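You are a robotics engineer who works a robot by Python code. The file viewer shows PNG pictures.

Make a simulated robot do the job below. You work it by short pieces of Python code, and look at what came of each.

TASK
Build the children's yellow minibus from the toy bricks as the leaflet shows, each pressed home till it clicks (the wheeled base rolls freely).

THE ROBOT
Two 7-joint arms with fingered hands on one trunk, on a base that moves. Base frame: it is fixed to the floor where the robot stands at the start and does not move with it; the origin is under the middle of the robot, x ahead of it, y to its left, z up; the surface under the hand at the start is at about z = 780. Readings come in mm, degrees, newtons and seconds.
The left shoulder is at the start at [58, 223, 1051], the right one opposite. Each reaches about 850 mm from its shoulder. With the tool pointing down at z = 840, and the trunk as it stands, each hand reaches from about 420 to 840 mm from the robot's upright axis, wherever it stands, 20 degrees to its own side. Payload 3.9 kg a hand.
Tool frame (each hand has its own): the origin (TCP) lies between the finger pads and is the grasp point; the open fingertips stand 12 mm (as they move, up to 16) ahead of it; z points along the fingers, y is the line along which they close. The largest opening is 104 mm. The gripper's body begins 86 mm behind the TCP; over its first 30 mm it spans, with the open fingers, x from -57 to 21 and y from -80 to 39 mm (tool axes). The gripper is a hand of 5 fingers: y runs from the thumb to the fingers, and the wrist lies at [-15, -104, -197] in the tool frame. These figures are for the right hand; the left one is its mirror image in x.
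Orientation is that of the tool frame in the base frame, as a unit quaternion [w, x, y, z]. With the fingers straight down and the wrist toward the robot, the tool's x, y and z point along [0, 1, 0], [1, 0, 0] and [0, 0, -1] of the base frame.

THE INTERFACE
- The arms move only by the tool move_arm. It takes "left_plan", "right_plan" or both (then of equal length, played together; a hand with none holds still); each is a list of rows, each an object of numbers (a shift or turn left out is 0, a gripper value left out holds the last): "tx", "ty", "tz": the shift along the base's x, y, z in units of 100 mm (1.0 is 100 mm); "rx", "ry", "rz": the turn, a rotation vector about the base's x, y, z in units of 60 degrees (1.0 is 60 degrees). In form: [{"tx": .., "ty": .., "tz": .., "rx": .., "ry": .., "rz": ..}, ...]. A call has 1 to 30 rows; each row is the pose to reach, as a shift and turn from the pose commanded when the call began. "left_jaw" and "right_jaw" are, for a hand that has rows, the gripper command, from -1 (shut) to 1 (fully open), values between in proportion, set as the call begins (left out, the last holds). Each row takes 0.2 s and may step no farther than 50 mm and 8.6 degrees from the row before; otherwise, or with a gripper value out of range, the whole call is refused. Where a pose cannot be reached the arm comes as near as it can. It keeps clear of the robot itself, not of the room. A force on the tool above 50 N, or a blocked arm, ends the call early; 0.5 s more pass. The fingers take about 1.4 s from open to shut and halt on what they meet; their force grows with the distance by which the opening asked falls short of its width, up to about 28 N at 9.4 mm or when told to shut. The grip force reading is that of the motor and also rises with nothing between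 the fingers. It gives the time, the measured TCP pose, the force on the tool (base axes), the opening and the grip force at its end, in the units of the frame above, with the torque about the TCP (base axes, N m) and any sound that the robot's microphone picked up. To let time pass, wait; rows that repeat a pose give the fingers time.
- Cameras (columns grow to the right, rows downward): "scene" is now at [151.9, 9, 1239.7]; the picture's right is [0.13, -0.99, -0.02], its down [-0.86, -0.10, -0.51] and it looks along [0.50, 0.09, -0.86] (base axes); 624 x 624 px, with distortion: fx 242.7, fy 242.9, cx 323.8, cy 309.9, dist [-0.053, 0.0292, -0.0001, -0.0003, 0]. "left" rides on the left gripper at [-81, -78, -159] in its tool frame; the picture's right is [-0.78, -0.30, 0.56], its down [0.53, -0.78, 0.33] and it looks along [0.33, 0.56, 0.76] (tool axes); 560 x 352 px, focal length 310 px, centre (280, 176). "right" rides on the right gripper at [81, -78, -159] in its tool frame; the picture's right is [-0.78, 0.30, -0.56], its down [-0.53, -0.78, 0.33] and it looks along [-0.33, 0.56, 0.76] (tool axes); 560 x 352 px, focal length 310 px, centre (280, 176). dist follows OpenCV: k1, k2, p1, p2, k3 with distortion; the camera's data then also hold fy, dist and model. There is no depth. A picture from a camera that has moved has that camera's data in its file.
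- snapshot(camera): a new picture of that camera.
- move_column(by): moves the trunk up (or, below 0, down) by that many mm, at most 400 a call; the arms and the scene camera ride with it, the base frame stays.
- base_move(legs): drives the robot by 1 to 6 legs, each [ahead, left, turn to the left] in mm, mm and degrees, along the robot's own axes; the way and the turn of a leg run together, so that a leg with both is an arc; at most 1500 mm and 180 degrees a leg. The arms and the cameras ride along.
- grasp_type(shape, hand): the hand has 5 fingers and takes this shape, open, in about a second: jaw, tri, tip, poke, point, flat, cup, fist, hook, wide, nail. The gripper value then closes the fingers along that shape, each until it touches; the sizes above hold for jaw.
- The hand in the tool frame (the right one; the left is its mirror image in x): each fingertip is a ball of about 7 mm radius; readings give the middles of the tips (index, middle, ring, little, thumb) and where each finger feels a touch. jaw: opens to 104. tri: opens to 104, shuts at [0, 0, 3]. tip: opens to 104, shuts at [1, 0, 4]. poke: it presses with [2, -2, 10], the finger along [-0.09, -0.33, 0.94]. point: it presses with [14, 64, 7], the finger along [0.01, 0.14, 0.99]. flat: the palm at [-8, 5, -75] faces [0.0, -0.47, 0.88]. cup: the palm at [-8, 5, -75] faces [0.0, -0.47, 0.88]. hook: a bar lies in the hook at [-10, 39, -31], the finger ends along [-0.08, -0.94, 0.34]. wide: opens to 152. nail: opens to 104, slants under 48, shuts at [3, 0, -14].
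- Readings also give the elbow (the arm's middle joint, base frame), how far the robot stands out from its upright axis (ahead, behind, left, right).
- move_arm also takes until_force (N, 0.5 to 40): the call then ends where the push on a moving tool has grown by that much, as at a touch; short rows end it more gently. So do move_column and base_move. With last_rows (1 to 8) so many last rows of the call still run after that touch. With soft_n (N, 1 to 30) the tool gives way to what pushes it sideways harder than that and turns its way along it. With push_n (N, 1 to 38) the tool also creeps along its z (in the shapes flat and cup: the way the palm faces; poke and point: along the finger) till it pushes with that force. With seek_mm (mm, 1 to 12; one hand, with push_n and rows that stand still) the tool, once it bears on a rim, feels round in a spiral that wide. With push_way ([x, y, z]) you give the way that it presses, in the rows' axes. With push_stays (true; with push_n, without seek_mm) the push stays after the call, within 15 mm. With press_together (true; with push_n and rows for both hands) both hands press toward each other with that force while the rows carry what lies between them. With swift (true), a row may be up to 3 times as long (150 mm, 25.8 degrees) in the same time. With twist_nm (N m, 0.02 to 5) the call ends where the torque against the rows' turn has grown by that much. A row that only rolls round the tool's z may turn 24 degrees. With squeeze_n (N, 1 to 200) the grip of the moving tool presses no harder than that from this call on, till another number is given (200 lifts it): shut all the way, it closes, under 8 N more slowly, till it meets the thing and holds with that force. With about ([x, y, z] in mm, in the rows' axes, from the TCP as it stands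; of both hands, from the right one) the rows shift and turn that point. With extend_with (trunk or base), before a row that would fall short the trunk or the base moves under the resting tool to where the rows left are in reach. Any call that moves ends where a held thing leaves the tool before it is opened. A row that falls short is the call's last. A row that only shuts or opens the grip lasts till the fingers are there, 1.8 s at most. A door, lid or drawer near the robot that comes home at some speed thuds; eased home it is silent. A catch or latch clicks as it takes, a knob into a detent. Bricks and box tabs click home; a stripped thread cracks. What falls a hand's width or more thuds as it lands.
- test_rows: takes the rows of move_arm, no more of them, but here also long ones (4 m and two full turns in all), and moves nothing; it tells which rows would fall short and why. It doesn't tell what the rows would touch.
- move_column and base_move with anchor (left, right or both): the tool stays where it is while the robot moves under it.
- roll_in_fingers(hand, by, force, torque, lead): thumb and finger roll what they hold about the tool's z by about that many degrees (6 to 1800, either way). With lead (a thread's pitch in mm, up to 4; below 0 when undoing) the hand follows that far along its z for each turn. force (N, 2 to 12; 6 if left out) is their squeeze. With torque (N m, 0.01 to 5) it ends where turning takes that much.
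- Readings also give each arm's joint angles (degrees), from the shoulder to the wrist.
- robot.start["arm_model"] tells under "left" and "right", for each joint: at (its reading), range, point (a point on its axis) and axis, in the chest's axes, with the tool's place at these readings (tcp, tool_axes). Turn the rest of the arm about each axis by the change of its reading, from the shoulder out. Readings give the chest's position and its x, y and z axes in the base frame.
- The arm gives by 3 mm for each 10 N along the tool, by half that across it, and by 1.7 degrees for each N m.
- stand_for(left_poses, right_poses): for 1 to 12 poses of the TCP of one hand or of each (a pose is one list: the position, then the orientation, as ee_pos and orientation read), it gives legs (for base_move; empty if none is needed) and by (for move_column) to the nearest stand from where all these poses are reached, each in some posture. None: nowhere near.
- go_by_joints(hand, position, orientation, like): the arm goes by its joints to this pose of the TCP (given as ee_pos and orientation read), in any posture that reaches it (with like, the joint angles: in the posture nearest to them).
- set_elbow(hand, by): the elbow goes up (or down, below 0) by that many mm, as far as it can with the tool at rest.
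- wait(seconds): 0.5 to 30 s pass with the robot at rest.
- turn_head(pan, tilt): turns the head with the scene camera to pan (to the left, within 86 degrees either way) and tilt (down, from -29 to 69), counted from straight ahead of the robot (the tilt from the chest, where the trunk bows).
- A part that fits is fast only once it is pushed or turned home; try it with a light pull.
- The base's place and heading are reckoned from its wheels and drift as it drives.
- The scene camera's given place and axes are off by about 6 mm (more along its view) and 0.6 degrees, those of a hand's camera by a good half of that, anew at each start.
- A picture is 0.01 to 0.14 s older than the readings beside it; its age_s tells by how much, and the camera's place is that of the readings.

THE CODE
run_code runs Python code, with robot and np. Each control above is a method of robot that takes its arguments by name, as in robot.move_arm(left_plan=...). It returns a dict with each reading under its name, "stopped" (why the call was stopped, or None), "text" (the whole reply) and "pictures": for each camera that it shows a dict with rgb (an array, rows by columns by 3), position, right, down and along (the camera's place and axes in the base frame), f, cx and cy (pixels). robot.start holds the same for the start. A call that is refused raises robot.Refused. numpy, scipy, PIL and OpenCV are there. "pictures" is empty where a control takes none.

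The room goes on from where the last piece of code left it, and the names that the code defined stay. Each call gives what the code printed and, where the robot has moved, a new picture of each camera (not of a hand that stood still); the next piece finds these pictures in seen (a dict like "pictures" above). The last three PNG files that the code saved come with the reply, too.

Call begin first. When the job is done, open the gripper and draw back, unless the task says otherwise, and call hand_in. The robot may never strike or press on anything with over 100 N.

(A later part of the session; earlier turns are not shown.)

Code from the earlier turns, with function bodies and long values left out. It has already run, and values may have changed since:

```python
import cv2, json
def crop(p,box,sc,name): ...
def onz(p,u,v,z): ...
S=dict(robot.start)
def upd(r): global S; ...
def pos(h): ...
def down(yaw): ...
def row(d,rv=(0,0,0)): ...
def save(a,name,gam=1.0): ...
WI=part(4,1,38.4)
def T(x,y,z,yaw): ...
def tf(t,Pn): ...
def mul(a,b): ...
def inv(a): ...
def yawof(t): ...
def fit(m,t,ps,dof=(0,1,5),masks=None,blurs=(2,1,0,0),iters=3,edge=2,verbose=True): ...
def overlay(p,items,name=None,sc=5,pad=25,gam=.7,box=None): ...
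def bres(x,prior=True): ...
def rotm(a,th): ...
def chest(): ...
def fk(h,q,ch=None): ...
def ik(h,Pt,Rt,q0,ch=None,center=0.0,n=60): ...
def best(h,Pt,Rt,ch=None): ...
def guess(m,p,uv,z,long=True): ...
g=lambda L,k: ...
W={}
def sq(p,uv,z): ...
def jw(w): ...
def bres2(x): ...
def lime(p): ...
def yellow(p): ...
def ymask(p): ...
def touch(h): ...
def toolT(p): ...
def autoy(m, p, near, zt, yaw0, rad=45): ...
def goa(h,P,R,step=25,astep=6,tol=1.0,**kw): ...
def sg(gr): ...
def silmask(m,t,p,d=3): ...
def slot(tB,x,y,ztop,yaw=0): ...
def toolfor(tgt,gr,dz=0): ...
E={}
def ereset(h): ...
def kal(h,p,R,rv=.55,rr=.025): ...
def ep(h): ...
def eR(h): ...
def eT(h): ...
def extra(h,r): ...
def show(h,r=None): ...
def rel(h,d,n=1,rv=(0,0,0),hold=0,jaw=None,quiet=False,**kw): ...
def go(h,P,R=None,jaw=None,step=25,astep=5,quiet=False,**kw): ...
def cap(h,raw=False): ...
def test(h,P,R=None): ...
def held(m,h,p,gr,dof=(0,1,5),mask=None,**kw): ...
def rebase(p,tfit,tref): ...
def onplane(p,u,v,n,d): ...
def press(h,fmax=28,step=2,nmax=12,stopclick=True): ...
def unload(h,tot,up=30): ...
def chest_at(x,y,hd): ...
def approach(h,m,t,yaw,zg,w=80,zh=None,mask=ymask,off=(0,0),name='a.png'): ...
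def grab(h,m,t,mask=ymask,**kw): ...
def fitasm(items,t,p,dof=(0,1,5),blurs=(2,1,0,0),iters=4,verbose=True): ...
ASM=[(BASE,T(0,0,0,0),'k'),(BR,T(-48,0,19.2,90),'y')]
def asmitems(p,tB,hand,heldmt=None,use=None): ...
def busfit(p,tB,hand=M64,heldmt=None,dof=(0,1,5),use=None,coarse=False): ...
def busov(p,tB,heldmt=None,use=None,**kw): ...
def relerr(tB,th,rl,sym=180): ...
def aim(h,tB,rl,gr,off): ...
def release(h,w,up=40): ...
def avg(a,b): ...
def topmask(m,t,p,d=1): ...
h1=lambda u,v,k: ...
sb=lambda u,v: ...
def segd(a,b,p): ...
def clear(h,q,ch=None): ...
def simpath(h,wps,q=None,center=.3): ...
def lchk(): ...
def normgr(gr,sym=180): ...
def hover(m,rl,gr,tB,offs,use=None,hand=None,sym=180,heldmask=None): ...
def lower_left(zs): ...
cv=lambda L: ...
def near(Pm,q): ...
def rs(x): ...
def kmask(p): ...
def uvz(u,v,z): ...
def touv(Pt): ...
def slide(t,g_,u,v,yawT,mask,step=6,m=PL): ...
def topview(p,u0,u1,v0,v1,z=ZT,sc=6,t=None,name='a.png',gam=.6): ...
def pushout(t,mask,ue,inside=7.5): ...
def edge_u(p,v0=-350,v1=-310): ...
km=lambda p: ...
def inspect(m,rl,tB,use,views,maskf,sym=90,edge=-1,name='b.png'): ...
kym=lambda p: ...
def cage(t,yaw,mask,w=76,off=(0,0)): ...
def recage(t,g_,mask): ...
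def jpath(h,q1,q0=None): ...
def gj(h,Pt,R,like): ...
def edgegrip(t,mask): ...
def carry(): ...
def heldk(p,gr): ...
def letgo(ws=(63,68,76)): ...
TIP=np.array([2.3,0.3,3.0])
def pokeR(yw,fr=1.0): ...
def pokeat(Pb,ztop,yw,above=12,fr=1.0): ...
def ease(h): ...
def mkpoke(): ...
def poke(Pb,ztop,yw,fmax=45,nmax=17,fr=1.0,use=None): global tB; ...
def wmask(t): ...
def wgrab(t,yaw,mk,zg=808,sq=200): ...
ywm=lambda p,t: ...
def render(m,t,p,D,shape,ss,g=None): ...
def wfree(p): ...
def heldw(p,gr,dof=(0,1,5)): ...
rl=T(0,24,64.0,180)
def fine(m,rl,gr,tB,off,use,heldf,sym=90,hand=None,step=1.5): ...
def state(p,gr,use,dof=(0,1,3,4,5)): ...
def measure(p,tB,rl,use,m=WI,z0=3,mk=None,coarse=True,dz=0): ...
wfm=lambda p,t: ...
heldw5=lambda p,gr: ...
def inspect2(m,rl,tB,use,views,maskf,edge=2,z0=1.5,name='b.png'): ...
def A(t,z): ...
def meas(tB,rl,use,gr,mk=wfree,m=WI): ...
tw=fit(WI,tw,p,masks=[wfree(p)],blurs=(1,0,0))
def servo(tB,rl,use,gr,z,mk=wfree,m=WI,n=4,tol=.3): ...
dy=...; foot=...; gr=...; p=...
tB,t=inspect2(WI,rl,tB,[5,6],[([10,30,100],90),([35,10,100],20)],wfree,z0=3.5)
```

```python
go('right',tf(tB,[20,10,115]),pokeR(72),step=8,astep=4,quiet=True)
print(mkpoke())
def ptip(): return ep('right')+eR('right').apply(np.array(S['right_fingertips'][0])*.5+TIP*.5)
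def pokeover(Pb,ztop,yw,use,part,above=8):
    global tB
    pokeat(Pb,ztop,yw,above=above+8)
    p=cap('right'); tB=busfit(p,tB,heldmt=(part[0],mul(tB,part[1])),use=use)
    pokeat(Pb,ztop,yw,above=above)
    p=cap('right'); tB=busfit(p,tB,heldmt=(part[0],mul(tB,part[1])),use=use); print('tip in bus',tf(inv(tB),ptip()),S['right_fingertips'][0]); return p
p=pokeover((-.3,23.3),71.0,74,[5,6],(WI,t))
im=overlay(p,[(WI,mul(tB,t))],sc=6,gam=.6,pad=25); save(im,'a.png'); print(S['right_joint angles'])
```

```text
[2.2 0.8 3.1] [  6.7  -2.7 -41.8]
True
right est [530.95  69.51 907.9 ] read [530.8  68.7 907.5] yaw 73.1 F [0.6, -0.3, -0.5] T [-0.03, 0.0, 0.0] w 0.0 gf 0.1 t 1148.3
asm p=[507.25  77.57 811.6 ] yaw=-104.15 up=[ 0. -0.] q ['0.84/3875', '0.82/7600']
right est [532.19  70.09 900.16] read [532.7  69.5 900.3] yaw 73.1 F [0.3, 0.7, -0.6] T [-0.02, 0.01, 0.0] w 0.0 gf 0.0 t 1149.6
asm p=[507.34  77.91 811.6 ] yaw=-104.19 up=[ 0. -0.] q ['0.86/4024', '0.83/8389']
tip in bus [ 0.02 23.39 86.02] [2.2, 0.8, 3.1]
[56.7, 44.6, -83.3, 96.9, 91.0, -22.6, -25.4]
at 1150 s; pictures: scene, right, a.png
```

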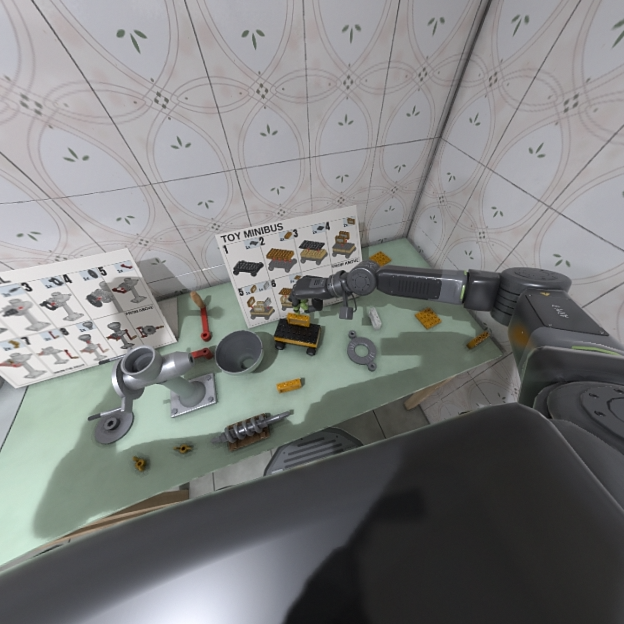

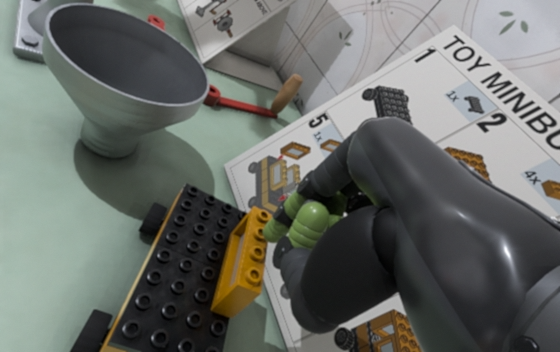

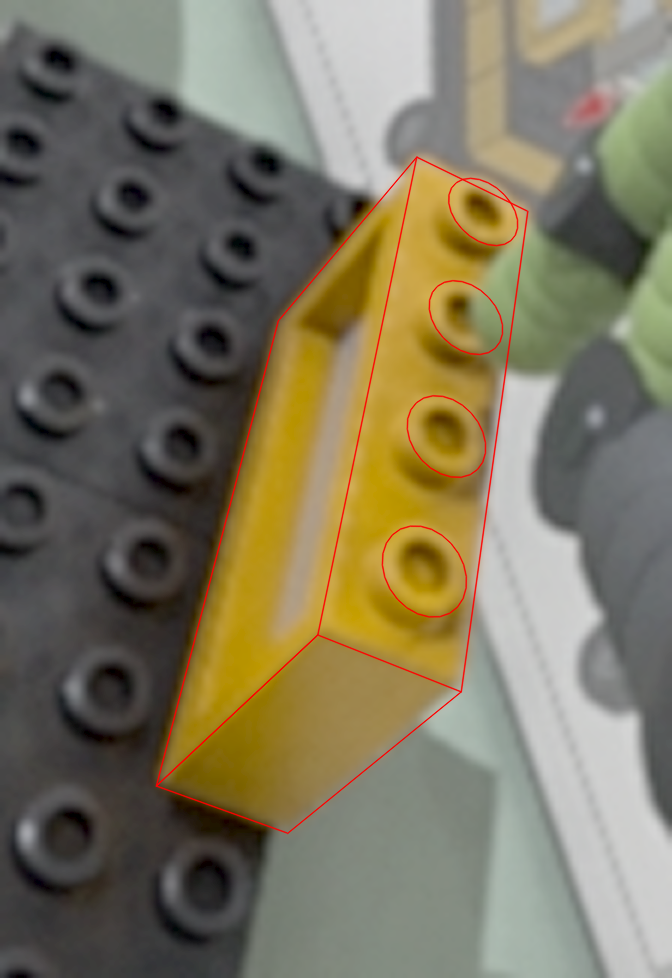

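```python
def press2(fmax,step=1.5,nmax=14,latmax=6):
    h='right'; tot=0; clicked=False
    for k in range(nmax):
        r=upd(robot.move_arm(right_plan=[row([0,0,-step])]*2)); tot+=step
        x=extra(h,r); F=np.array(S['right_force']); print('%.1f'%tot,pos(h),F,S[h+'_fingertips'][0],x)
        if any('click' in l for l in x): clicked=True; break
        if r['stopped'] or F[2]>fmax or np.hypot(*F[:2])>latmax: break
    E[h]['p'][2]-=tot
    if r['stopped']: ereset(h)
    return clicked,tot
r=rel('right',[0,0,-12],n=12,until_force=2)
print('tip in bus',tf(inv(tB),ptip()))
if r['stopped']: print(press2(12))
p=cap('right'); crop(p,(180,170,340,340),6,'a.png')
```

```text
right est [532.09  70.08 890.6 ] read [532.4  70.3 890.6] yaw 73.1 F [-0.6, 0.2, 0.4] T [0.01, 0.02, 0.02] w 0.0 gf 0.1 t 1152.2
      ["stopped in row 11 (right hand): the force on the tool changed by as much as was asked; the commanded pose now lies on the row's line, as far along as the tool got"]
tip in bus [ 0.57 23.32 76.31]
1.5 [532.2  70.  892.3] [ 0.3 -0.1  3.4] [2.4, -0.5, 3.1] ['right_touch: [[1.8, 2.6, 9.8], -, -, -, -]']
3.0 [532.4  70.5 892.2] [0.2 0.4 4.5] [2.4, -0.5, 3.1] ['right_touch: [[2.4, 2.7, 10.4], -, -, -, -]']
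4.5 [531.9  71.4 890.6] [-0.2  0.5  6.4] [2.1, -0.9, 3.3] ['right_touch: [[1.9, 1.6, 8.7], -, -, -, -]']
6.0 [531.9  70.9 890.1] [-1.3  0.8  6.9] [1.8, 2.3, 4.0] ['right_touch: [[2.2, 4.3, 10.5], -, -, -, -]']
7.5 [531.7  72.6 891.5] [ 0.8 -0.4  9.4] [2.5, 4.1, 3.1] ['right_touch: [[0.8, 6.5, 11.7], -, -, -, -]']
9.0 [531.6  72.3 891.3] [ 1.2  0.4 11.3] [2.2, -0.6, 3.7] ['right_touch: [[2.2, 2.2, 10.7], -, -, -, -]']
10.5 [533.2  70.7 888.7] [ 0.6  0.8 10.2] [1.8, 0.4, 2.8] ['heard: click', 'right_touch: [[2.9, 2.5, 10.1], -, -, -, -]']
(True, 10.5)
  (pose off by [-0.03  0.43  7.01] )
at 1158 s; pictures: scene, right, a.png
```

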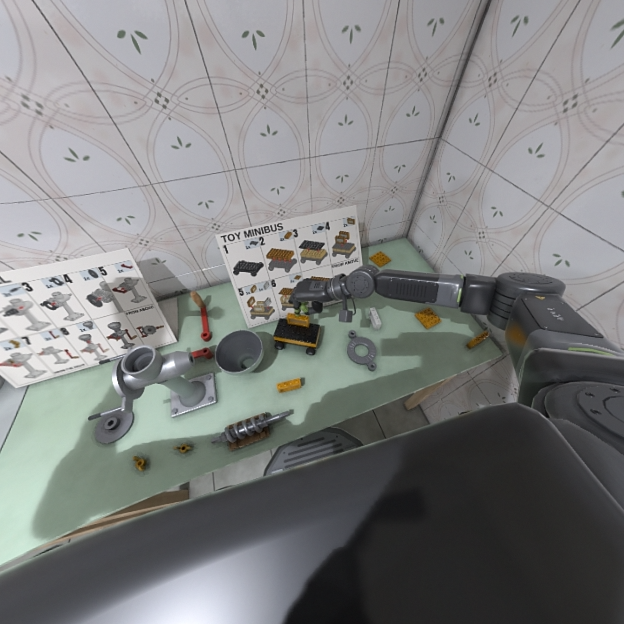

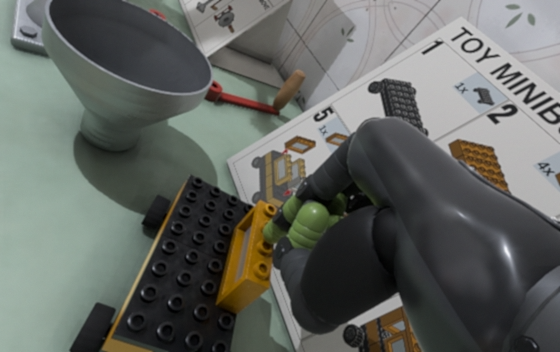

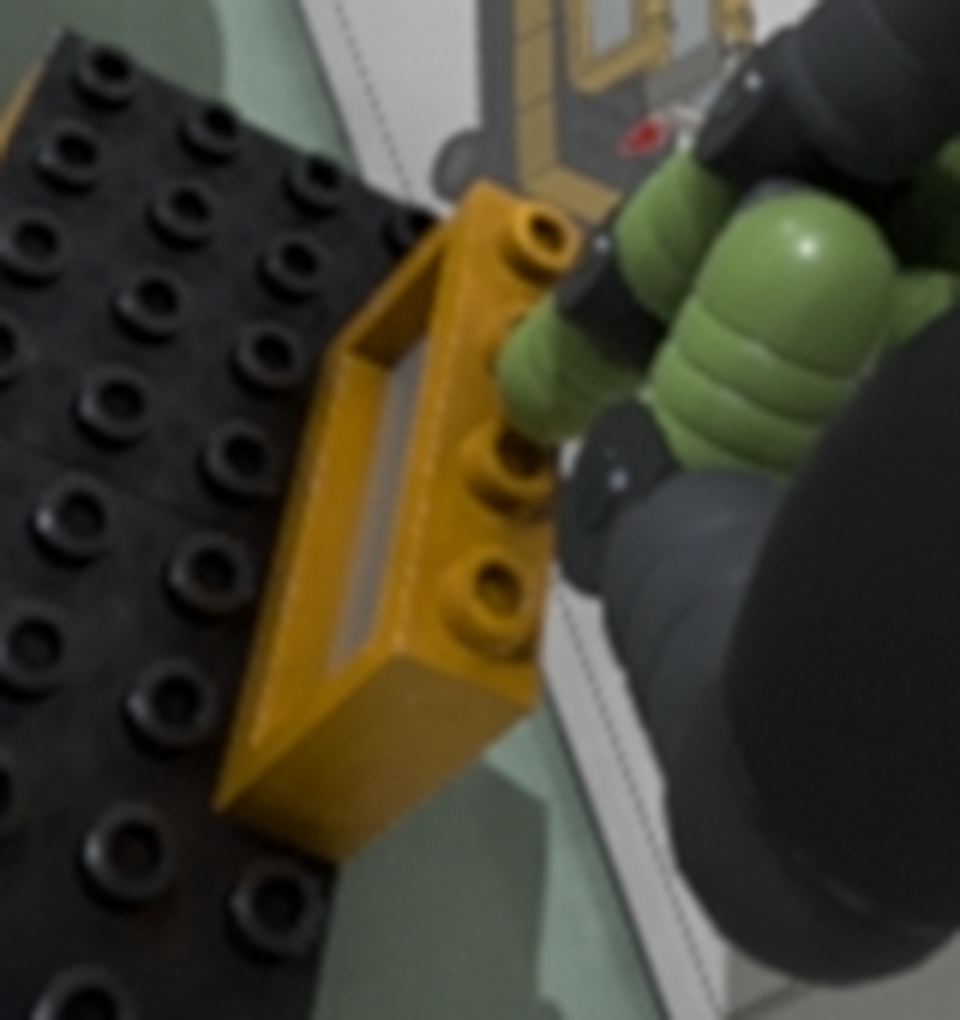

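```python
ease('right'); ereset('right')
rel('right',[0,0,10],n=5,quiet=True); rel('right',[0,0,30],n=4,quiet=True)
upd(robot.grasp_type(shape='tip',hand='right')); rel('right',[0,0,0],hold=2,jaw=jw(84),quiet=True)
tB,t=inspect2(WI,rl,tB,[5,6],[([10,30,100],90),([35,10,100],20)],wfree,z0=0.5)
ASM.append((WI,rl,'y'))
for yw in (106,-74): print(yw,best('right',[352,103,809],down(yw)))
```

```text
right est [531.69  70.63 889.81] read [531.5  70.7 889.2] yaw 73.1 F [-0.1, -0.6, -0.1] T [-0.02, 0.05, -0.01] w 0.0 gf 0.1 t 1160.7
asm p=[507.06  76.97 810.83] yaw=-104.11 up=[ 0. -0.] q ['0.83/3875', '0.83/7087']
asm p=[505.33  77.24 811.46] yaw=-104.32 up=[ 0. -0.] q ['0.76/6617', '0.84/5834']
 level fit [-0.43 -0.09  0.25] dyaw 0.34
fit p=[-0.42 23.92 64.29] yaw=-179.69 up=[-0.07  0.37] q ['0.77', '0.75']
 6dof [-0.42 -0.08  0.29]
106 (array([ 35.9 ,  29.28, -73.39, 105.1 ,  60.12, -55.5 , -30.18]), np.float64(3.594801368406629e-13), np.float64(38.90292751432946), array([ 337.3 , -289.93, 1028.13]))
-74 (array([   0.34,  -23.  ,  -37.44,   83.81,  -54.87, -115.  ,  111.68]), np.float64(27.818555659798285), np.float64(0.0), array([120.49, -48.2 , 966.34]))
at 1173 s; pictures: scene, right, b.png
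```

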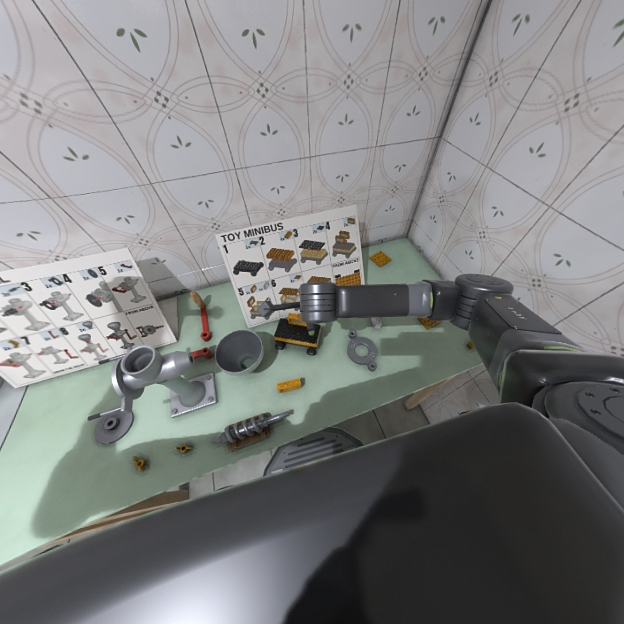

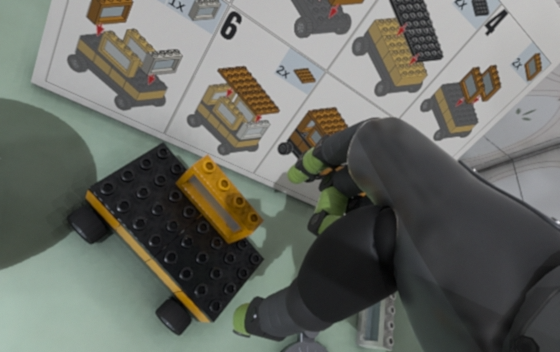

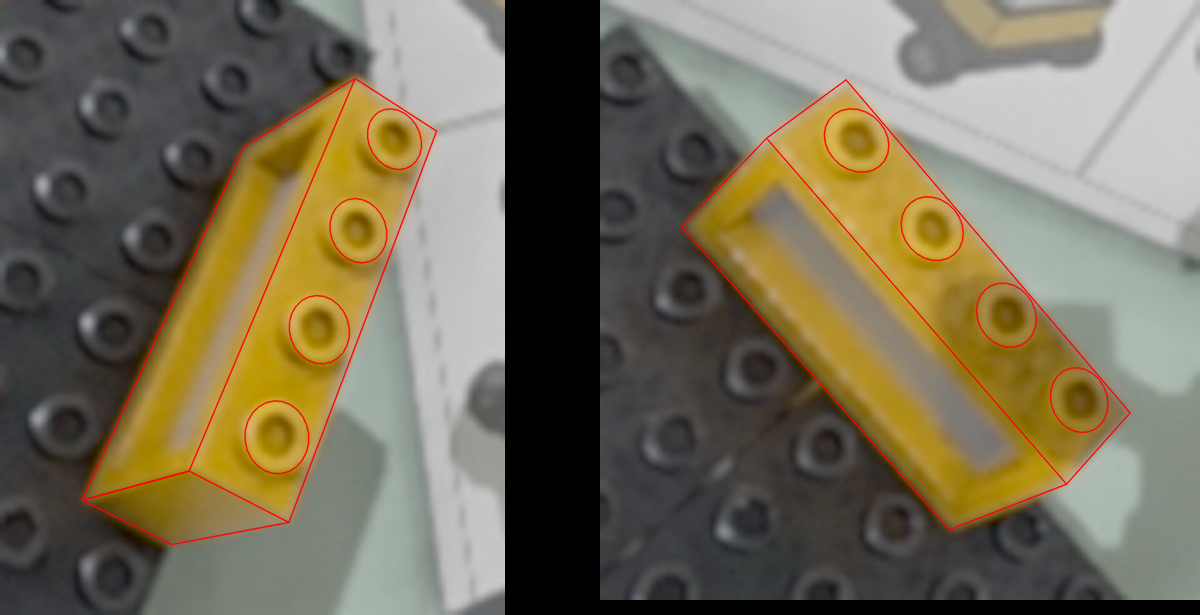

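```python
go('right',[450,30,925],down(60),step=12,astep=4,quiet=True)
print(test('right',[360,70,900],down(100)))
go('right',[360,70,900],down(100),step=12,astep=4); print(S['right_joint angles'])
p=cap('right'); save(cv2.resize(p['rgb'],None,fx=2.5,fy=2.5,interpolation=cv2.INTER_CUBIC),'a.png',gam=.7)
```

```text
every row is in reach
right est [359.58  69.65 899.93] read [359.4  69.5 899.9] yaw 100.1 F [0.5, -0.2, -1.3] T [0.0, -0.02, 0.02] w 86.1 gf 0.1 t 1178.9
[68.6, 39.5, -100.1, 120.8, 65.3, -42.0, -3.5]
at 1179 s; pictures: scene, right, a.png
```

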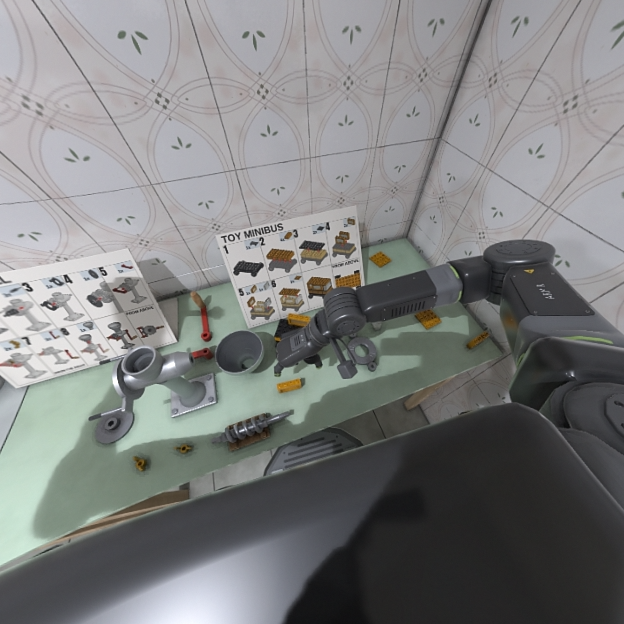

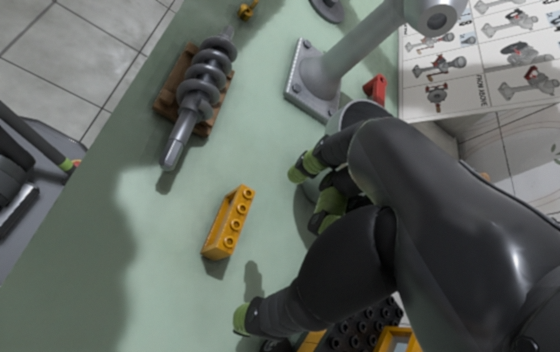

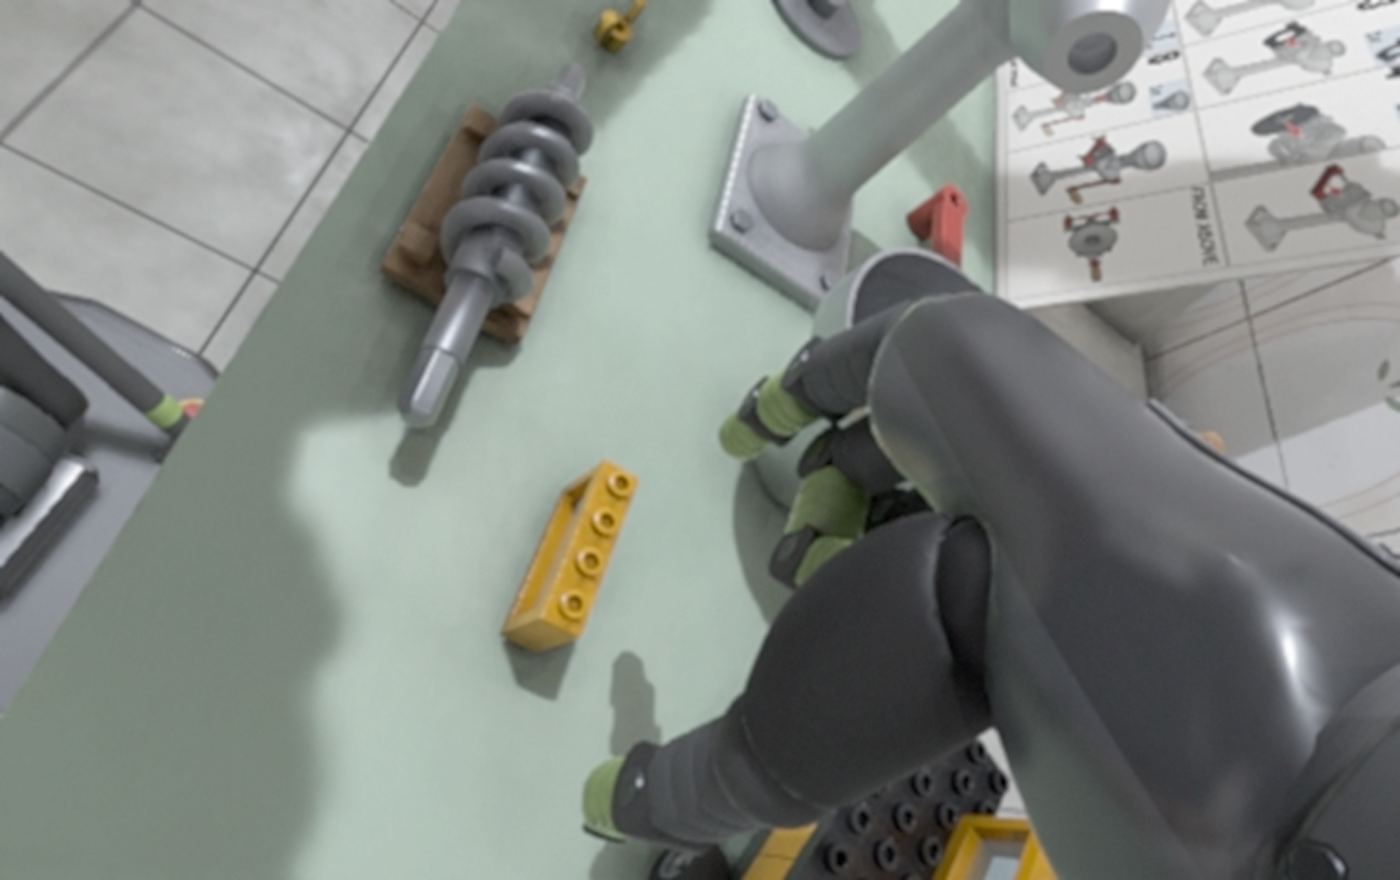

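```python
a=onz(p,619/2.5,484/2.5,822.3); b=onz(p,574/2.5,604/2.5,822.3); c=(a+b)/2; print(a,b,np.linalg.norm(a-b))
t=T(c[0],c[1],817.8,np.degrees(np.arctan2(*(a-b)[1::-1]))); t=fit(WI,t,p,masks=[wfree(p)]); W['w1']=t
ps=cap('scene')
rim=[onz(ps,u,v,882) for u,v in [(216,352),(240,330),(263,350),(240,373)]]; print(np.round(rim))
R=down(yawof(t)); 
for q in [(-58,41),(-58,0),(-30,45),(0,65),(24,65)]:
    w=t[0]+R.apply([q[0],q[1],0]); print(q,w[:2],np.linalg.norm(w[:2]-[424,227])-62)
overlay(p,[(WI,t)],'a.png',sc=6)
```

```text
[348.05 124.06 822.3 ] [358.73  78.01 822.3 ] 47.27030193038529
fit p=[353.19 101.59 817.8 ] yaw=102.60 up=[0. 0.] q ['0.88']
[[424. 291. 882.]
 [489. 237. 882.]
 [425. 168. 882.]
 [365. 219. 882.]]
(-58, 41) [400.85 154.25] 14.342136785626025
(-58, 0) [409.79 114.24] 51.65116453362954
(-30, 45) [372.65 152.05] 28.85430080521563
(0, 65) [339.01 165.02] 43.18796773874806
(24, 65) [315.59 159.79] 65.5568210782628
at 1179 s; pictures: a.png
```

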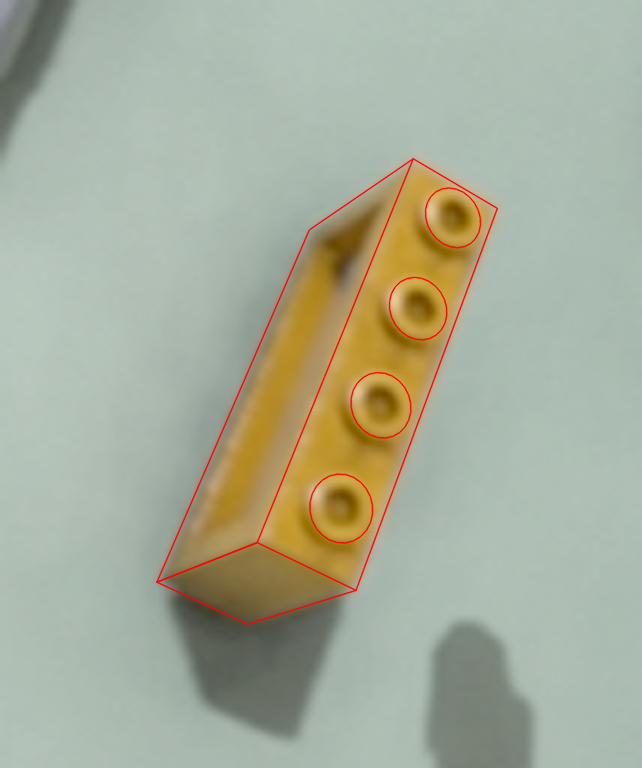

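```python
go('right',np.r_[t[0][:2],880],down(yawof(t)),step=8,until_force=3,quiet=True)
t,gr=wgrab(t,yawof(t),wfm,zg=809)
```

```text
fit p=[354.55 102.2  817.8 ] yaw=102.23 up=[0. 0.] q ['0.76']
right est [354.71 102.46 809.42] read [354.3 103.1 810.8] yaw 102.2 F [-1.3, 0.0, -0.7] T [-0.01, -0.01, 0.02] w 86.1 gf 0.2 t 1186.7
fit p=[354.08 101.11 817.8 ] yaw=102.37 up=[0. 0.] q ['0.72']
in tool: p=[ 0.83 -1.52 -8.42] xaxis=[0. 1. 0.] up=[-0.01  0.14]
[[-0.1, 41.6, 5.6], [-9.1, -4.4, -46.7], [-25.2, -6.8, -55.1], [-35.9, -8.1, -62.4], [0.3, -43.6, 2.7]]
fit p=[354.57 101.07 817.8 ] yaw=102.32 up=[0. 0.] q ['0.74']
in tool: p=[-0.05 -0.36 -8.77] xaxis=[-0.  1. -0.] up=[ 0.03 -0.06]
right est [354.45 101.41 809.03] read [354.4 101.2 809.4] yaw 102.3 F [0.4, -0.2, -0.4] T [-0.01, 0.01, 0.0] w 61.0 gf 5.7 t 1190.4
      ['right_touch: [[0.1, 30.3, 4.5], -, -, -, [-0.2, -33.2, 2.2]]']
[[0.4, 34.6, 3.5], [-9.2, -2.6, -54.8], [-25.0, -6.1, -62.9], [-36.1, -6.1, -68.5], [-0.2, -38.9, 3.0]]
fit p=[355.09  99.61 817.8 ] yaw=103.11 up=[0. 0.] q ['0.70']
in tool: p=[-0.24 -1.91 -8.77] xaxis=[ 0.01  1.   -0.  ] up=[ 0.03 -0.06]
at 1190 s; pictures: scene, right, a.png
```

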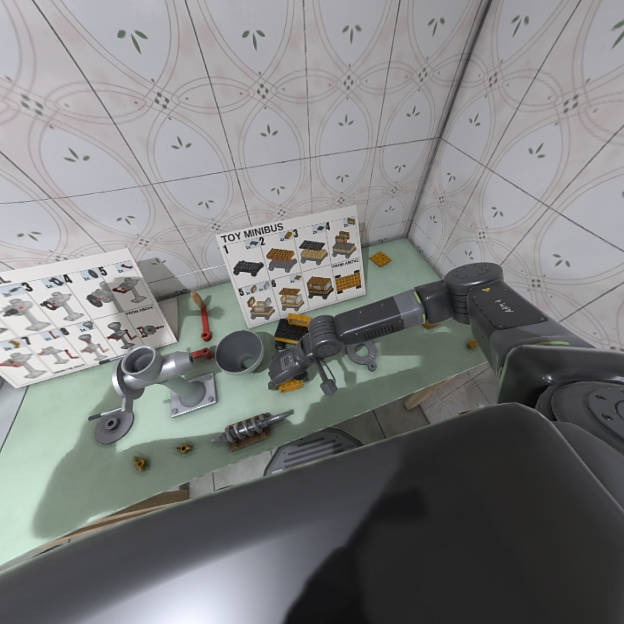

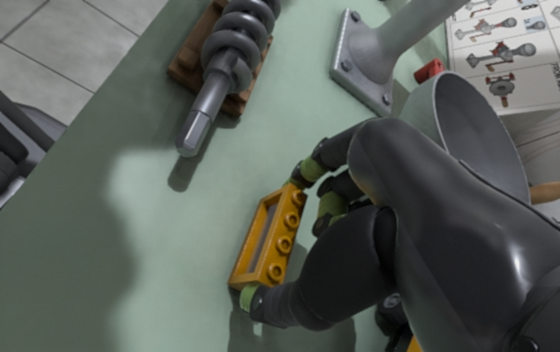

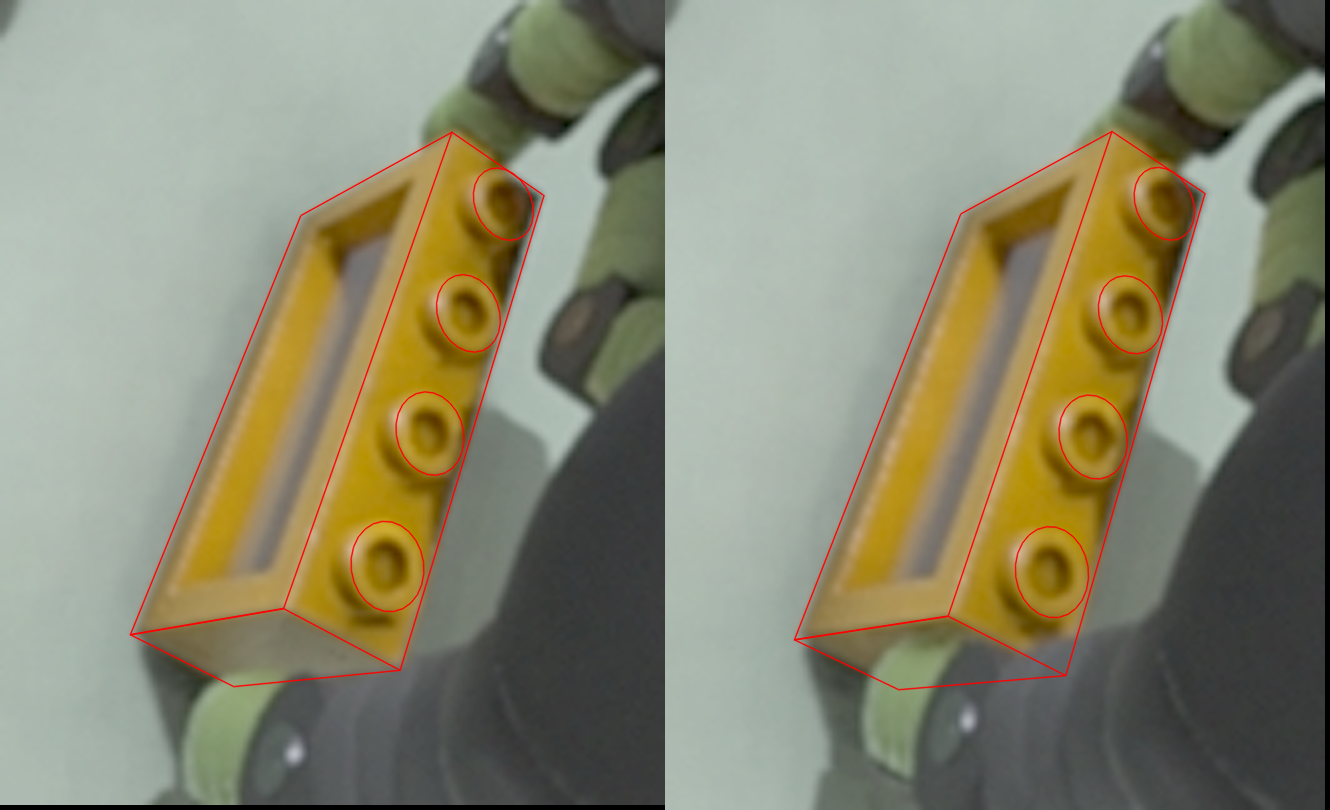

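```python
rel('right',[0,0,0],hold=2,jaw=-1,squeeze_n=10,quiet=True)
rel('right',[0,0,12],n=6,quiet=True); go('right',np.r_[ep('right')[:2],895],step=8,until_force=4,quiet=True)
W.pop('w1',None); rl=T(0,-24,64.0,180)
p=cap('right'); th,gr=heldw5(p,gr)
go('right',[400,70,898],down(85),step=10,astep=3,quiet=True)
go('right',*aim('right',tB,rl,gr,[0,-3,28]),step=10,astep=3); print(S['right_joint angles'])
tB,gr,foot,dy,tilt,p=meas(tB,rl,[5,6,7],gr)
go('right',*aim('right',tB,rl,gr,[0,0,12]),step=3,astep=2,until_force=3,quiet=True)
tB,gr,foot,dy,tilt,p=meas(tB,rl,[5,6,7],gr)
save(busov(p,tB,(WI,mul(toolT(p),gr)),use=[5,6,7],sc=4),'a.png')
```

```text
held in tool: p=[ 0.13 -1.37 -8.77] xaxis=[-0.    1.   -0.01] up=[ 0.86 -0.67]
right est [479.53  84.73 894.25] read [479.6  84.1 893.4] yaw 75.8 F [0.7, 0.2, 0.5] T [0.01, 0.01, -0.04] w 59.4 gf 10.0 t 1200.5
      ['right_touch: [[-0.1, 30.8, 3.3], -, -, -, [0.5, -33.3, 2.2]]']
[67.9, 36.6, -93.8, 105.1, 62.2, -42.6, 11.2]
asm p=[506.57  76.84 811.6 ] yaw=-104.03 up=[ 0. -0.] q ['0.82/633', '0.77/3170', '0.38/318']
   foot [ 0.19 -4.42 27.59] dyaw -0.01 tilt [-0.06  0.6 ] | in hand [-0.08 -1.32 -8.77]
asm p=[507.2   77.33 811.6 ] yaw=-104.23 up=[ 0. -0.] q ['0.74/684', '0.75/3108', '0.60/394']
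   foot [ 0.38 -0.29 11.85] dyaw 0.14 tilt [ 0.   -0.09] | in hand [-0.01 -1.34 -8.77]
at 1202 s; pictures: scene, right, a.png
```

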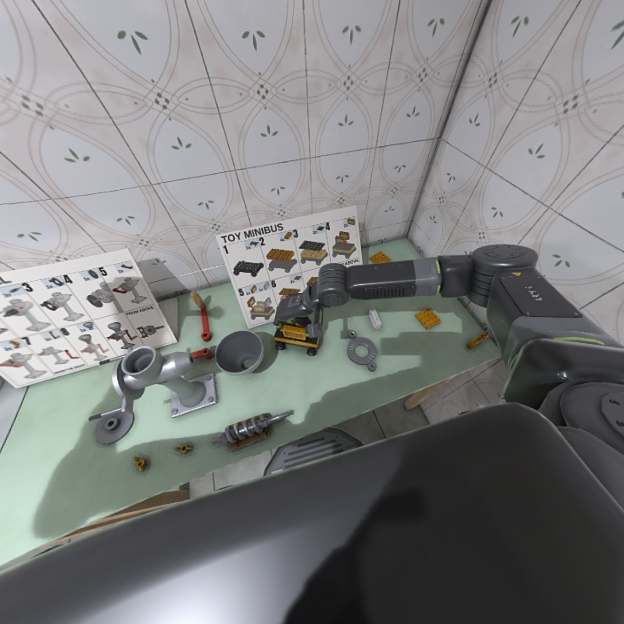

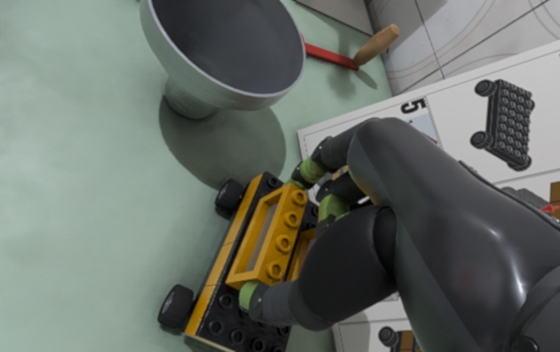

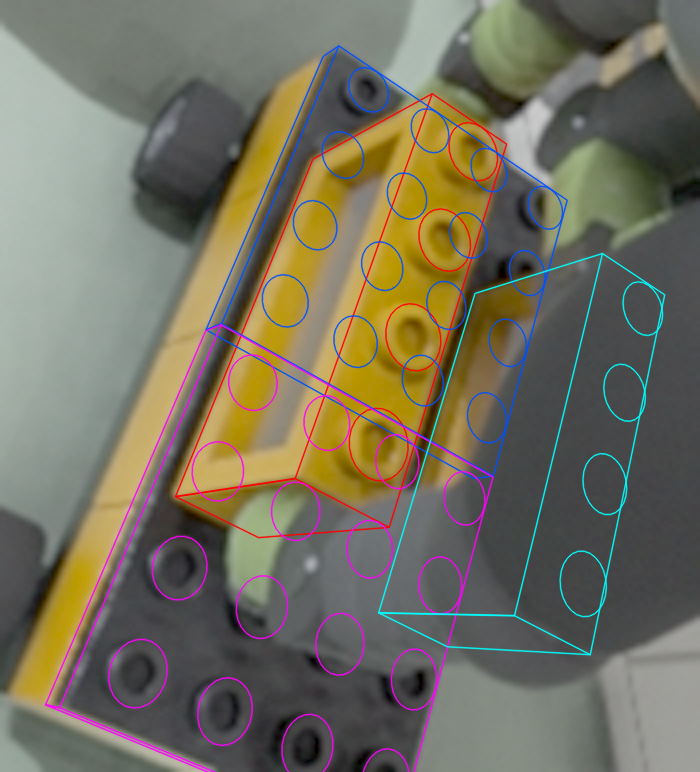

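```python
def seat(tB,rl,use,gr,mk=wfree,m=WI,bias=(0,0),z0=6.5):
    rb=(rl[0]+[bias[0],bias[1],0],rl[1])
    for tr in range(3):
        tB,gr,foot,p=servo(tB,rb,use,gr,z0,mk,m,n=3,tol=.4)
        for k in range(8):
            dxy=-tB[1].apply([foot[0],foot[1],0])*.6 if foot[2]>4.7 else np.zeros(3)
            rel('right',dxy+[0,0,-1],n=1,hold=1,quiet=True); print(S['right_force'])
            tB,gr,foot,dy,tilt,p=meas(tB,rb,use,gr,mk,m)
            if S['right_force'][2]>2.3: break
        if np.abs(foot[:2]).max()<.5 and abs(dy)<.8: return tB,gr,p,True
        print('retry'); rel('right',[0,0,3.5],n=3,quiet=True); tB,gr,foot,dy,tilt,p=meas(tB,rb,use,gr,mk,m)
    return tB,gr,p,False
tB,gr,p,ok=seat(tB,rl,[5,6],gr,bias=(-.2,-.1)); print(ok)
save(busov(p,tB,(WI,mul(toolT(p),gr)),use=[5,6],sc=4),'a.png')
```

```text
asm p=[506.8   77.94 811.6 ] yaw=-104.28 up=[ 0. -0.] q ['0.73/669', '0.76/3077']
   foot [0.3  1.29 6.77] dyaw 1.25 tilt [-0.19 -0.54] | in hand [-0.54 -1.31 -8.77]
asm p=[506.52  77.34 811.6 ] yaw=-104.29 up=[ 0. -0.] q ['0.78/599', '0.72/2851']
   foot [-0.73 -0.19  6.77] dyaw 0.04 tilt [0.06 0.06] | in hand [-0.54 -1.35 -8.77]
asm p=[506.76  77.2  811.6 ] yaw=-104.29 up=[ 0. -0.] q ['0.78/554', '0.73/2745']
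   foot [-0.16 -1.1   6.38] dyaw -0.89 tilt [0.1  0.85] | in hand [-0.16 -1.37 -8.77]
[-0.2, 0.2, -0.8]
asm p=[507.29  77.44 811.6 ] yaw=-104.34 up=[ 0. -0.] q ['0.70/544', '0.72/2700']
   foot [ 0.37 -0.94  5.7 ] dyaw -0.82 tilt [0.14 0.85] | in hand [-0.16 -1.37 -8.77]
[0.4, 0.2, 1.0]
asm p=[507.61  77.41 811.6 ] yaw=-104.34 up=[ 0. -0.] q ['0.70/562', '0.72/2702']
   foot [ 0.3  -0.78  4.85] dyaw -0.73 tilt [0.17 0.87] | in hand [-0.15 -1.38 -8.77]
[-0.2, 1.1, 0.3]
asm p=[507.44  77.76 811.6 ] yaw=-104.31 up=[ 0. -0.] q ['0.68/552', '0.69/2734']
   foot [ 0.25 -0.53  3.95] dyaw -0.74 tilt [0.22 1.51] | in hand [-0.3  -1.33 -8.77]
[0.3, 0.4, 2.7]
asm p=[506.73  77.81 811.6 ] yaw=-104.28 up=[ 0. -0.] q ['0.60/656', '0.72/2808']
   foot [0.14 0.44 3.03] dyaw -0.82 tilt [0.05 1.1 ] | in hand [-0.24 -1.2  -8.77]
retry
asm p=[507.78  77.71 811.6 ] yaw=-104.01 up=[ 0. -0.] q ['0.61/550', '0.72/2746']
   foot [ 0.48 -0.2   5.91] dyaw -0.75 tilt [-0.06  0.44] | in hand [-0.27 -1.26 -8.77]
asm p=[507.68  78.21 811.6 ] yaw=-103.72 up=[ 0. -0.] q ['0.71/649', '0.69/2866']
   foot [0.39 0.12 6.53] dyaw -0.34 tilt [ 0.03 -0.03] | in hand [-0.3  -1.26 -8.77]
[-0.4, 0.5, 0.3]
asm p=[507.27  77.4  811.6 ] yaw=-104.21 up=[ 0. -0.] q ['0.73/598', '0.72/2922']
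   foot [-0.43  0.22  5.33] dyaw 0.23 tilt [0.06 0.08] | in hand [-0.37 -1.26 -8.77]
[-0.5, 0.6, -0.1]
asm p=[506.88  77.25 811.6 ] yaw=-104.20 up=[ 0. -0.] q ['0.69/623', '0.73/2906']
   foot [-0.41  0.48  4.44] dyaw 0.17 tilt [ 0.07 -0.12] | in hand [-0.31 -1.26 -8.77]
[0.3, 0.2, 0.5]
asm p=[506.72  77.12 811.6 ] yaw=-104.31 up=[ 0. -0.] q ['0.71/605', '0.71/2891']
   foot [-0.36  0.54  3.45] dyaw 0.29 tilt [ 0.05 -0.03] | in hand [-0.33 -1.26 -8.77]
[-0.2, -0.3, 0.9]
asm p=[507.09  77.06 811.6 ] yaw=-104.21 up=[ 0. -0.] q ['0.76/511', '0.71/2813']
   foot [-0.51  0.48  2.64] dyaw 0.72 tilt [0.27 0.08] | in hand [-0.71 -1.19 -8.77]
[0.0, 0.8, 2.5]
asm p=[506.6   77.27 811.6 ] yaw=-104.18 up=[ 0. -0.] q ['0.77/586', '0.72/2859']
   foot [-0.63  0.92  1.91] dyaw 0.78 tilt [0.33 0.11] | in hand [-0.69 -1.15 -8.77]
retry
asm p=[506.18  77.28 811.6 ] yaw=-105.07 up=[ 0. -0.] q ['0.70/580', '0.71/3045']
   foot [-0.2   0.53  5.58] dyaw 0.58 tilt [0.02 0.13] | in hand [-0.06 -1.4  -8.77]
asm p=[505.95  76.97 811.6 ] yaw=-105.15 up=[ 0. -0.] q ['0.74/609', '0.71/2991']
   foot [-0.26  0.06  6.39] dyaw -0.01 tilt [0.07 0.18] | in hand [-0.06 -1.39 -8.77]
[1.3, -0.2, 0.4]
asm p=[505.51  77.38 811.6 ] yaw=-105.18 up=[ 0. -0.] q ['0.71/676', '0.73/3019']
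   foot [0.43 0.83 5.63] dyaw -0.00 tilt [0.   0.13] | in hand [-0.02 -1.39 -8.77]
[0.4, -0.7, -0.3]
asm p=[506.73  76.96 811.6 ] yaw=-105.29 up=[ 0. -0.] q ['0.77/427', '0.71/2805']
   foot [-0.08 -0.77  4.65] dyaw 0.11 tilt [0.12 0.48] | in hand [-0.11 -1.41 -8.77]
[0.3, -1.6, 0.3]
asm p=[506.2   76.76 811.6 ] yaw=-105.16 up=[ 0. -0.] q ['0.67/571', '0.72/2877']
   foot [-0.32 -0.01  3.63] dyaw 0.72 tilt [0.08 0.41] | in hand [-0.43 -1.32 -8.77]
[1.1, 0.2, 3.6]
asm p=[505.57  76.57 811.6 ] yaw=-105.18 up=[ 0. -0.] q ['0.71/573', '0.73/2894']
   foot [-0.56  0.33  2.84] dyaw 0.79 tilt [0.24 0.65] | in hand [-0.52 -1.28 -8.77]
retry
asm p=[506.52  76.21 811.6 ] yaw=-105.46 up=[ 0. -0.] q ['0.70/529', '0.71/2940']
   foot [-0.44 -0.73  6.05] dyaw 0.70 tilt [0.09 0.31] | in hand [-0.26 -1.36 -8.77]
False
at 1218 s; pictures: scene, right, a.png
```

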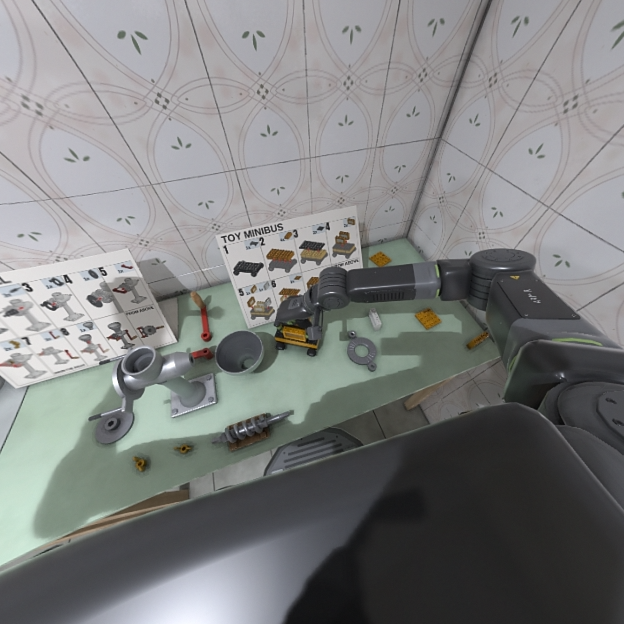

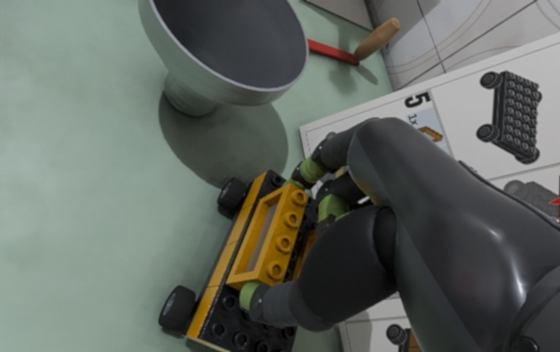

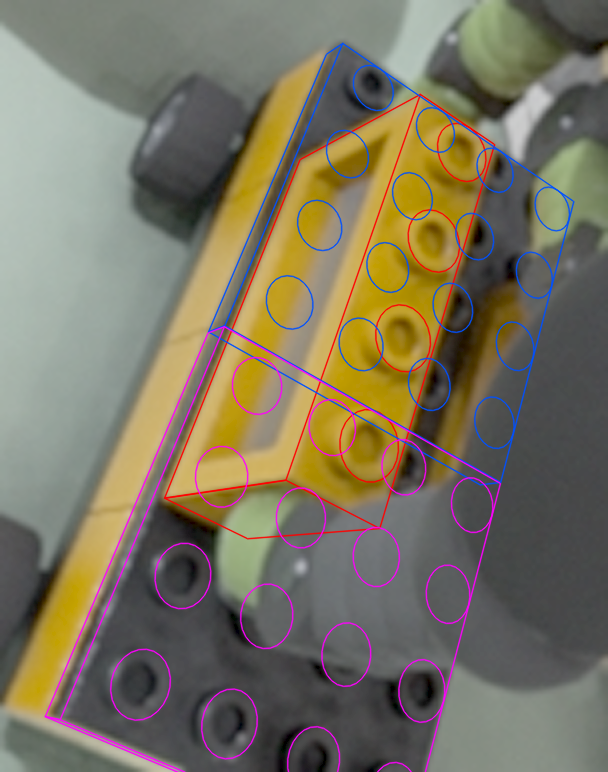

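```python
def seat(tB,rl,use,gr,mk=wfree,m=WI,bias=(0,0),z0=6.5,tries=3):
    rb=(rl[0]+[bias[0],bias[1],0],rl[1])
    for tr in range(tries):
        tB,gr,foot,p=servo(tB,rb,use,gr,z0,mk,m,n=3,tol=.45)
        for k in range(8):
            dxy=-tB[1].apply([foot[0],foot[1],0])*.5 if foot[2]>4.7 else np.zeros(3)
            rel('right',dxy+[0,0,-1],n=1,hold=1,quiet=True); print(S['right_force'])
            tB,gr,foot,dy,tilt,p=meas(tB,rb,use,gr,mk,m)
            if S['right_force'][2]>2.3: break
        o=tf(inv(tB),p['position'])-tf(rb,[0,0,-m['H']]); fc=foot+o/o[2]*(3.4-foot[2]); print('  corrected',fc)
        if np.abs(fc[:2]).max()<.55 and abs(dy)<1.0: return tB,gr,p,True
        if tr==tries-1: break
        print('retry'); rel('right',[0,0,3.5],n=3,quiet=True); tB,gr,foot,dy,tilt,p=meas(tB,rb,use,gr,mk,m)
    return tB,gr,p,False
tB,gr,p,ok=seat(tB,rl,[5,6],gr,bias=(-.2,-.1),tries=2); print(ok)
if ok: print(press2(8.3,step=1,nmax=6))
```

```text
asm p=[505.34  75.89 811.6 ] yaw=-105.57 up=[ 0. -0.] q ['0.65/688', '0.72/3132']
   foot [-0.51  1.21  6.01] dyaw -0.05 tilt [-0.12 -0.16] | in hand [-0.21 -1.37 -8.77]
asm p=[505.34  75.65 811.6 ] yaw=-105.26 up=[ 0. -0.] q ['0.73/637', '0.71/2929']
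   foot [-0.4  -0.09  6.15] dyaw -0.37 tilt [-0.   -0.16] | in hand [-0.21 -1.36 -8.77]
asm p=[504.84  75.7  811.6 ] yaw=-105.21 up=[ 0. -0.] q ['0.76/677', '0.71/3020']
   foot [0.06 0.47 6.54] dyaw -0.08 tilt [ 0.08 -0.05] | in hand [-0.21 -1.37 -8.77]
[-0.1, -0.6, 0.6]
asm p=[504.66  75.61 811.6 ] yaw=-105.20 up=[ 0. -0.] q ['0.76/658', '0.72/3035']
   foot [0.04 0.9  5.53] dyaw -0.09 tilt [ 0.19 -0.21] | in hand [-0.17 -1.38 -8.77]
[-0.2, 0.1, -0.7]
asm p=[505.27  75.99 811.6 ] yaw=-105.37 up=[ 0. -0.] q ['0.71/582', '0.74/2860']
   foot [ 0.27 -0.12  4.44] dyaw 0.07 tilt [0.32 0.2 ] | in hand [-0.29 -1.37 -8.77]
[0.2, 0.8, -0.4]
asm p=[505.18  76.02 811.6 ] yaw=-105.34 up=[ 0. -0.] q ['0.77/577', '0.71/2831']
   foot [0.23 0.01 3.45] dyaw 0.10 tilt [0.38 0.13] | in hand [-0.29 -1.36 -8.77]
[-0.5, 0.0, 1.6]
asm p=[504.81  76.   811.6 ] yaw=-105.31 up=[ 0. -0.] q ['0.79/623', '0.73/2860']
   foot [0.08 0.47 2.67] dyaw -0.09 tilt [ 0.24 -0.22] | in hand [-0.18 -1.23 -8.77]
[0.4, 0.4, 3.0]
asm p=[504.76  76.07 811.6 ] yaw=-105.38 up=[ 0. -0.] q ['0.74/599', '0.74/2839']
   foot [-0.15  0.78  1.94] dyaw 0.05 tilt [ 0.2  -0.43] | in hand [-0.25 -1.05 -8.77]
  corrected [0.44 0.16 3.4 ]
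True
1.0 [483.   83.6 869.7] [-0.3  1.2  4.7] [0.4, 34.6, 3.5] ['right_touch: [[-0.2, 30.9, 3.6], -, -, -, [0.4, -33.4, 3.5]]']
2.0 [482.1  84.4 869.6] [-1.1  0.1  7.3] [0.4, 34.6, 3.5] ['right_touch: [[-0.1, 31.2, 4.2], -, -, -, [-0.5, -32.8, 3.0]]']
3.0 [482.1  84.3 869.5] [-1.3  0.2  7.3] [0.4, 34.6, 3.5] ['right_touch: [[0.4, 30.7, 4.4], -, -, -, [0.0, -32.8, 2.6]]']
4.0 [483.1  83.9 868.2] [-0.2  0.   6.2] [0.4, 34.6, 3.5] ['right_touch: [[0.5, 30.8, 3.6], -, -, -, [-0.9, -33.3, 2.7]]']
5.0 [483.5  83.8 867.8] [ 0.6 -0.3  8.2] [0.4, 34.6, 3.5] ['right_touch: [[-0.4, 31.0, 4.2], -, -, -, [0.0, -32.9, 2.9]]']
6.0 [483.4  82.9 869.1] [ 0.4 -0.8 10.2] [0.4, 34.6, 3.5] ['right_touch: [[-0.3, 31.0, 4.3], -, -, -, [-0.5, -33.2, 3.3]]']
(False, 6)
at 1226 s; pictures: scene, right
```

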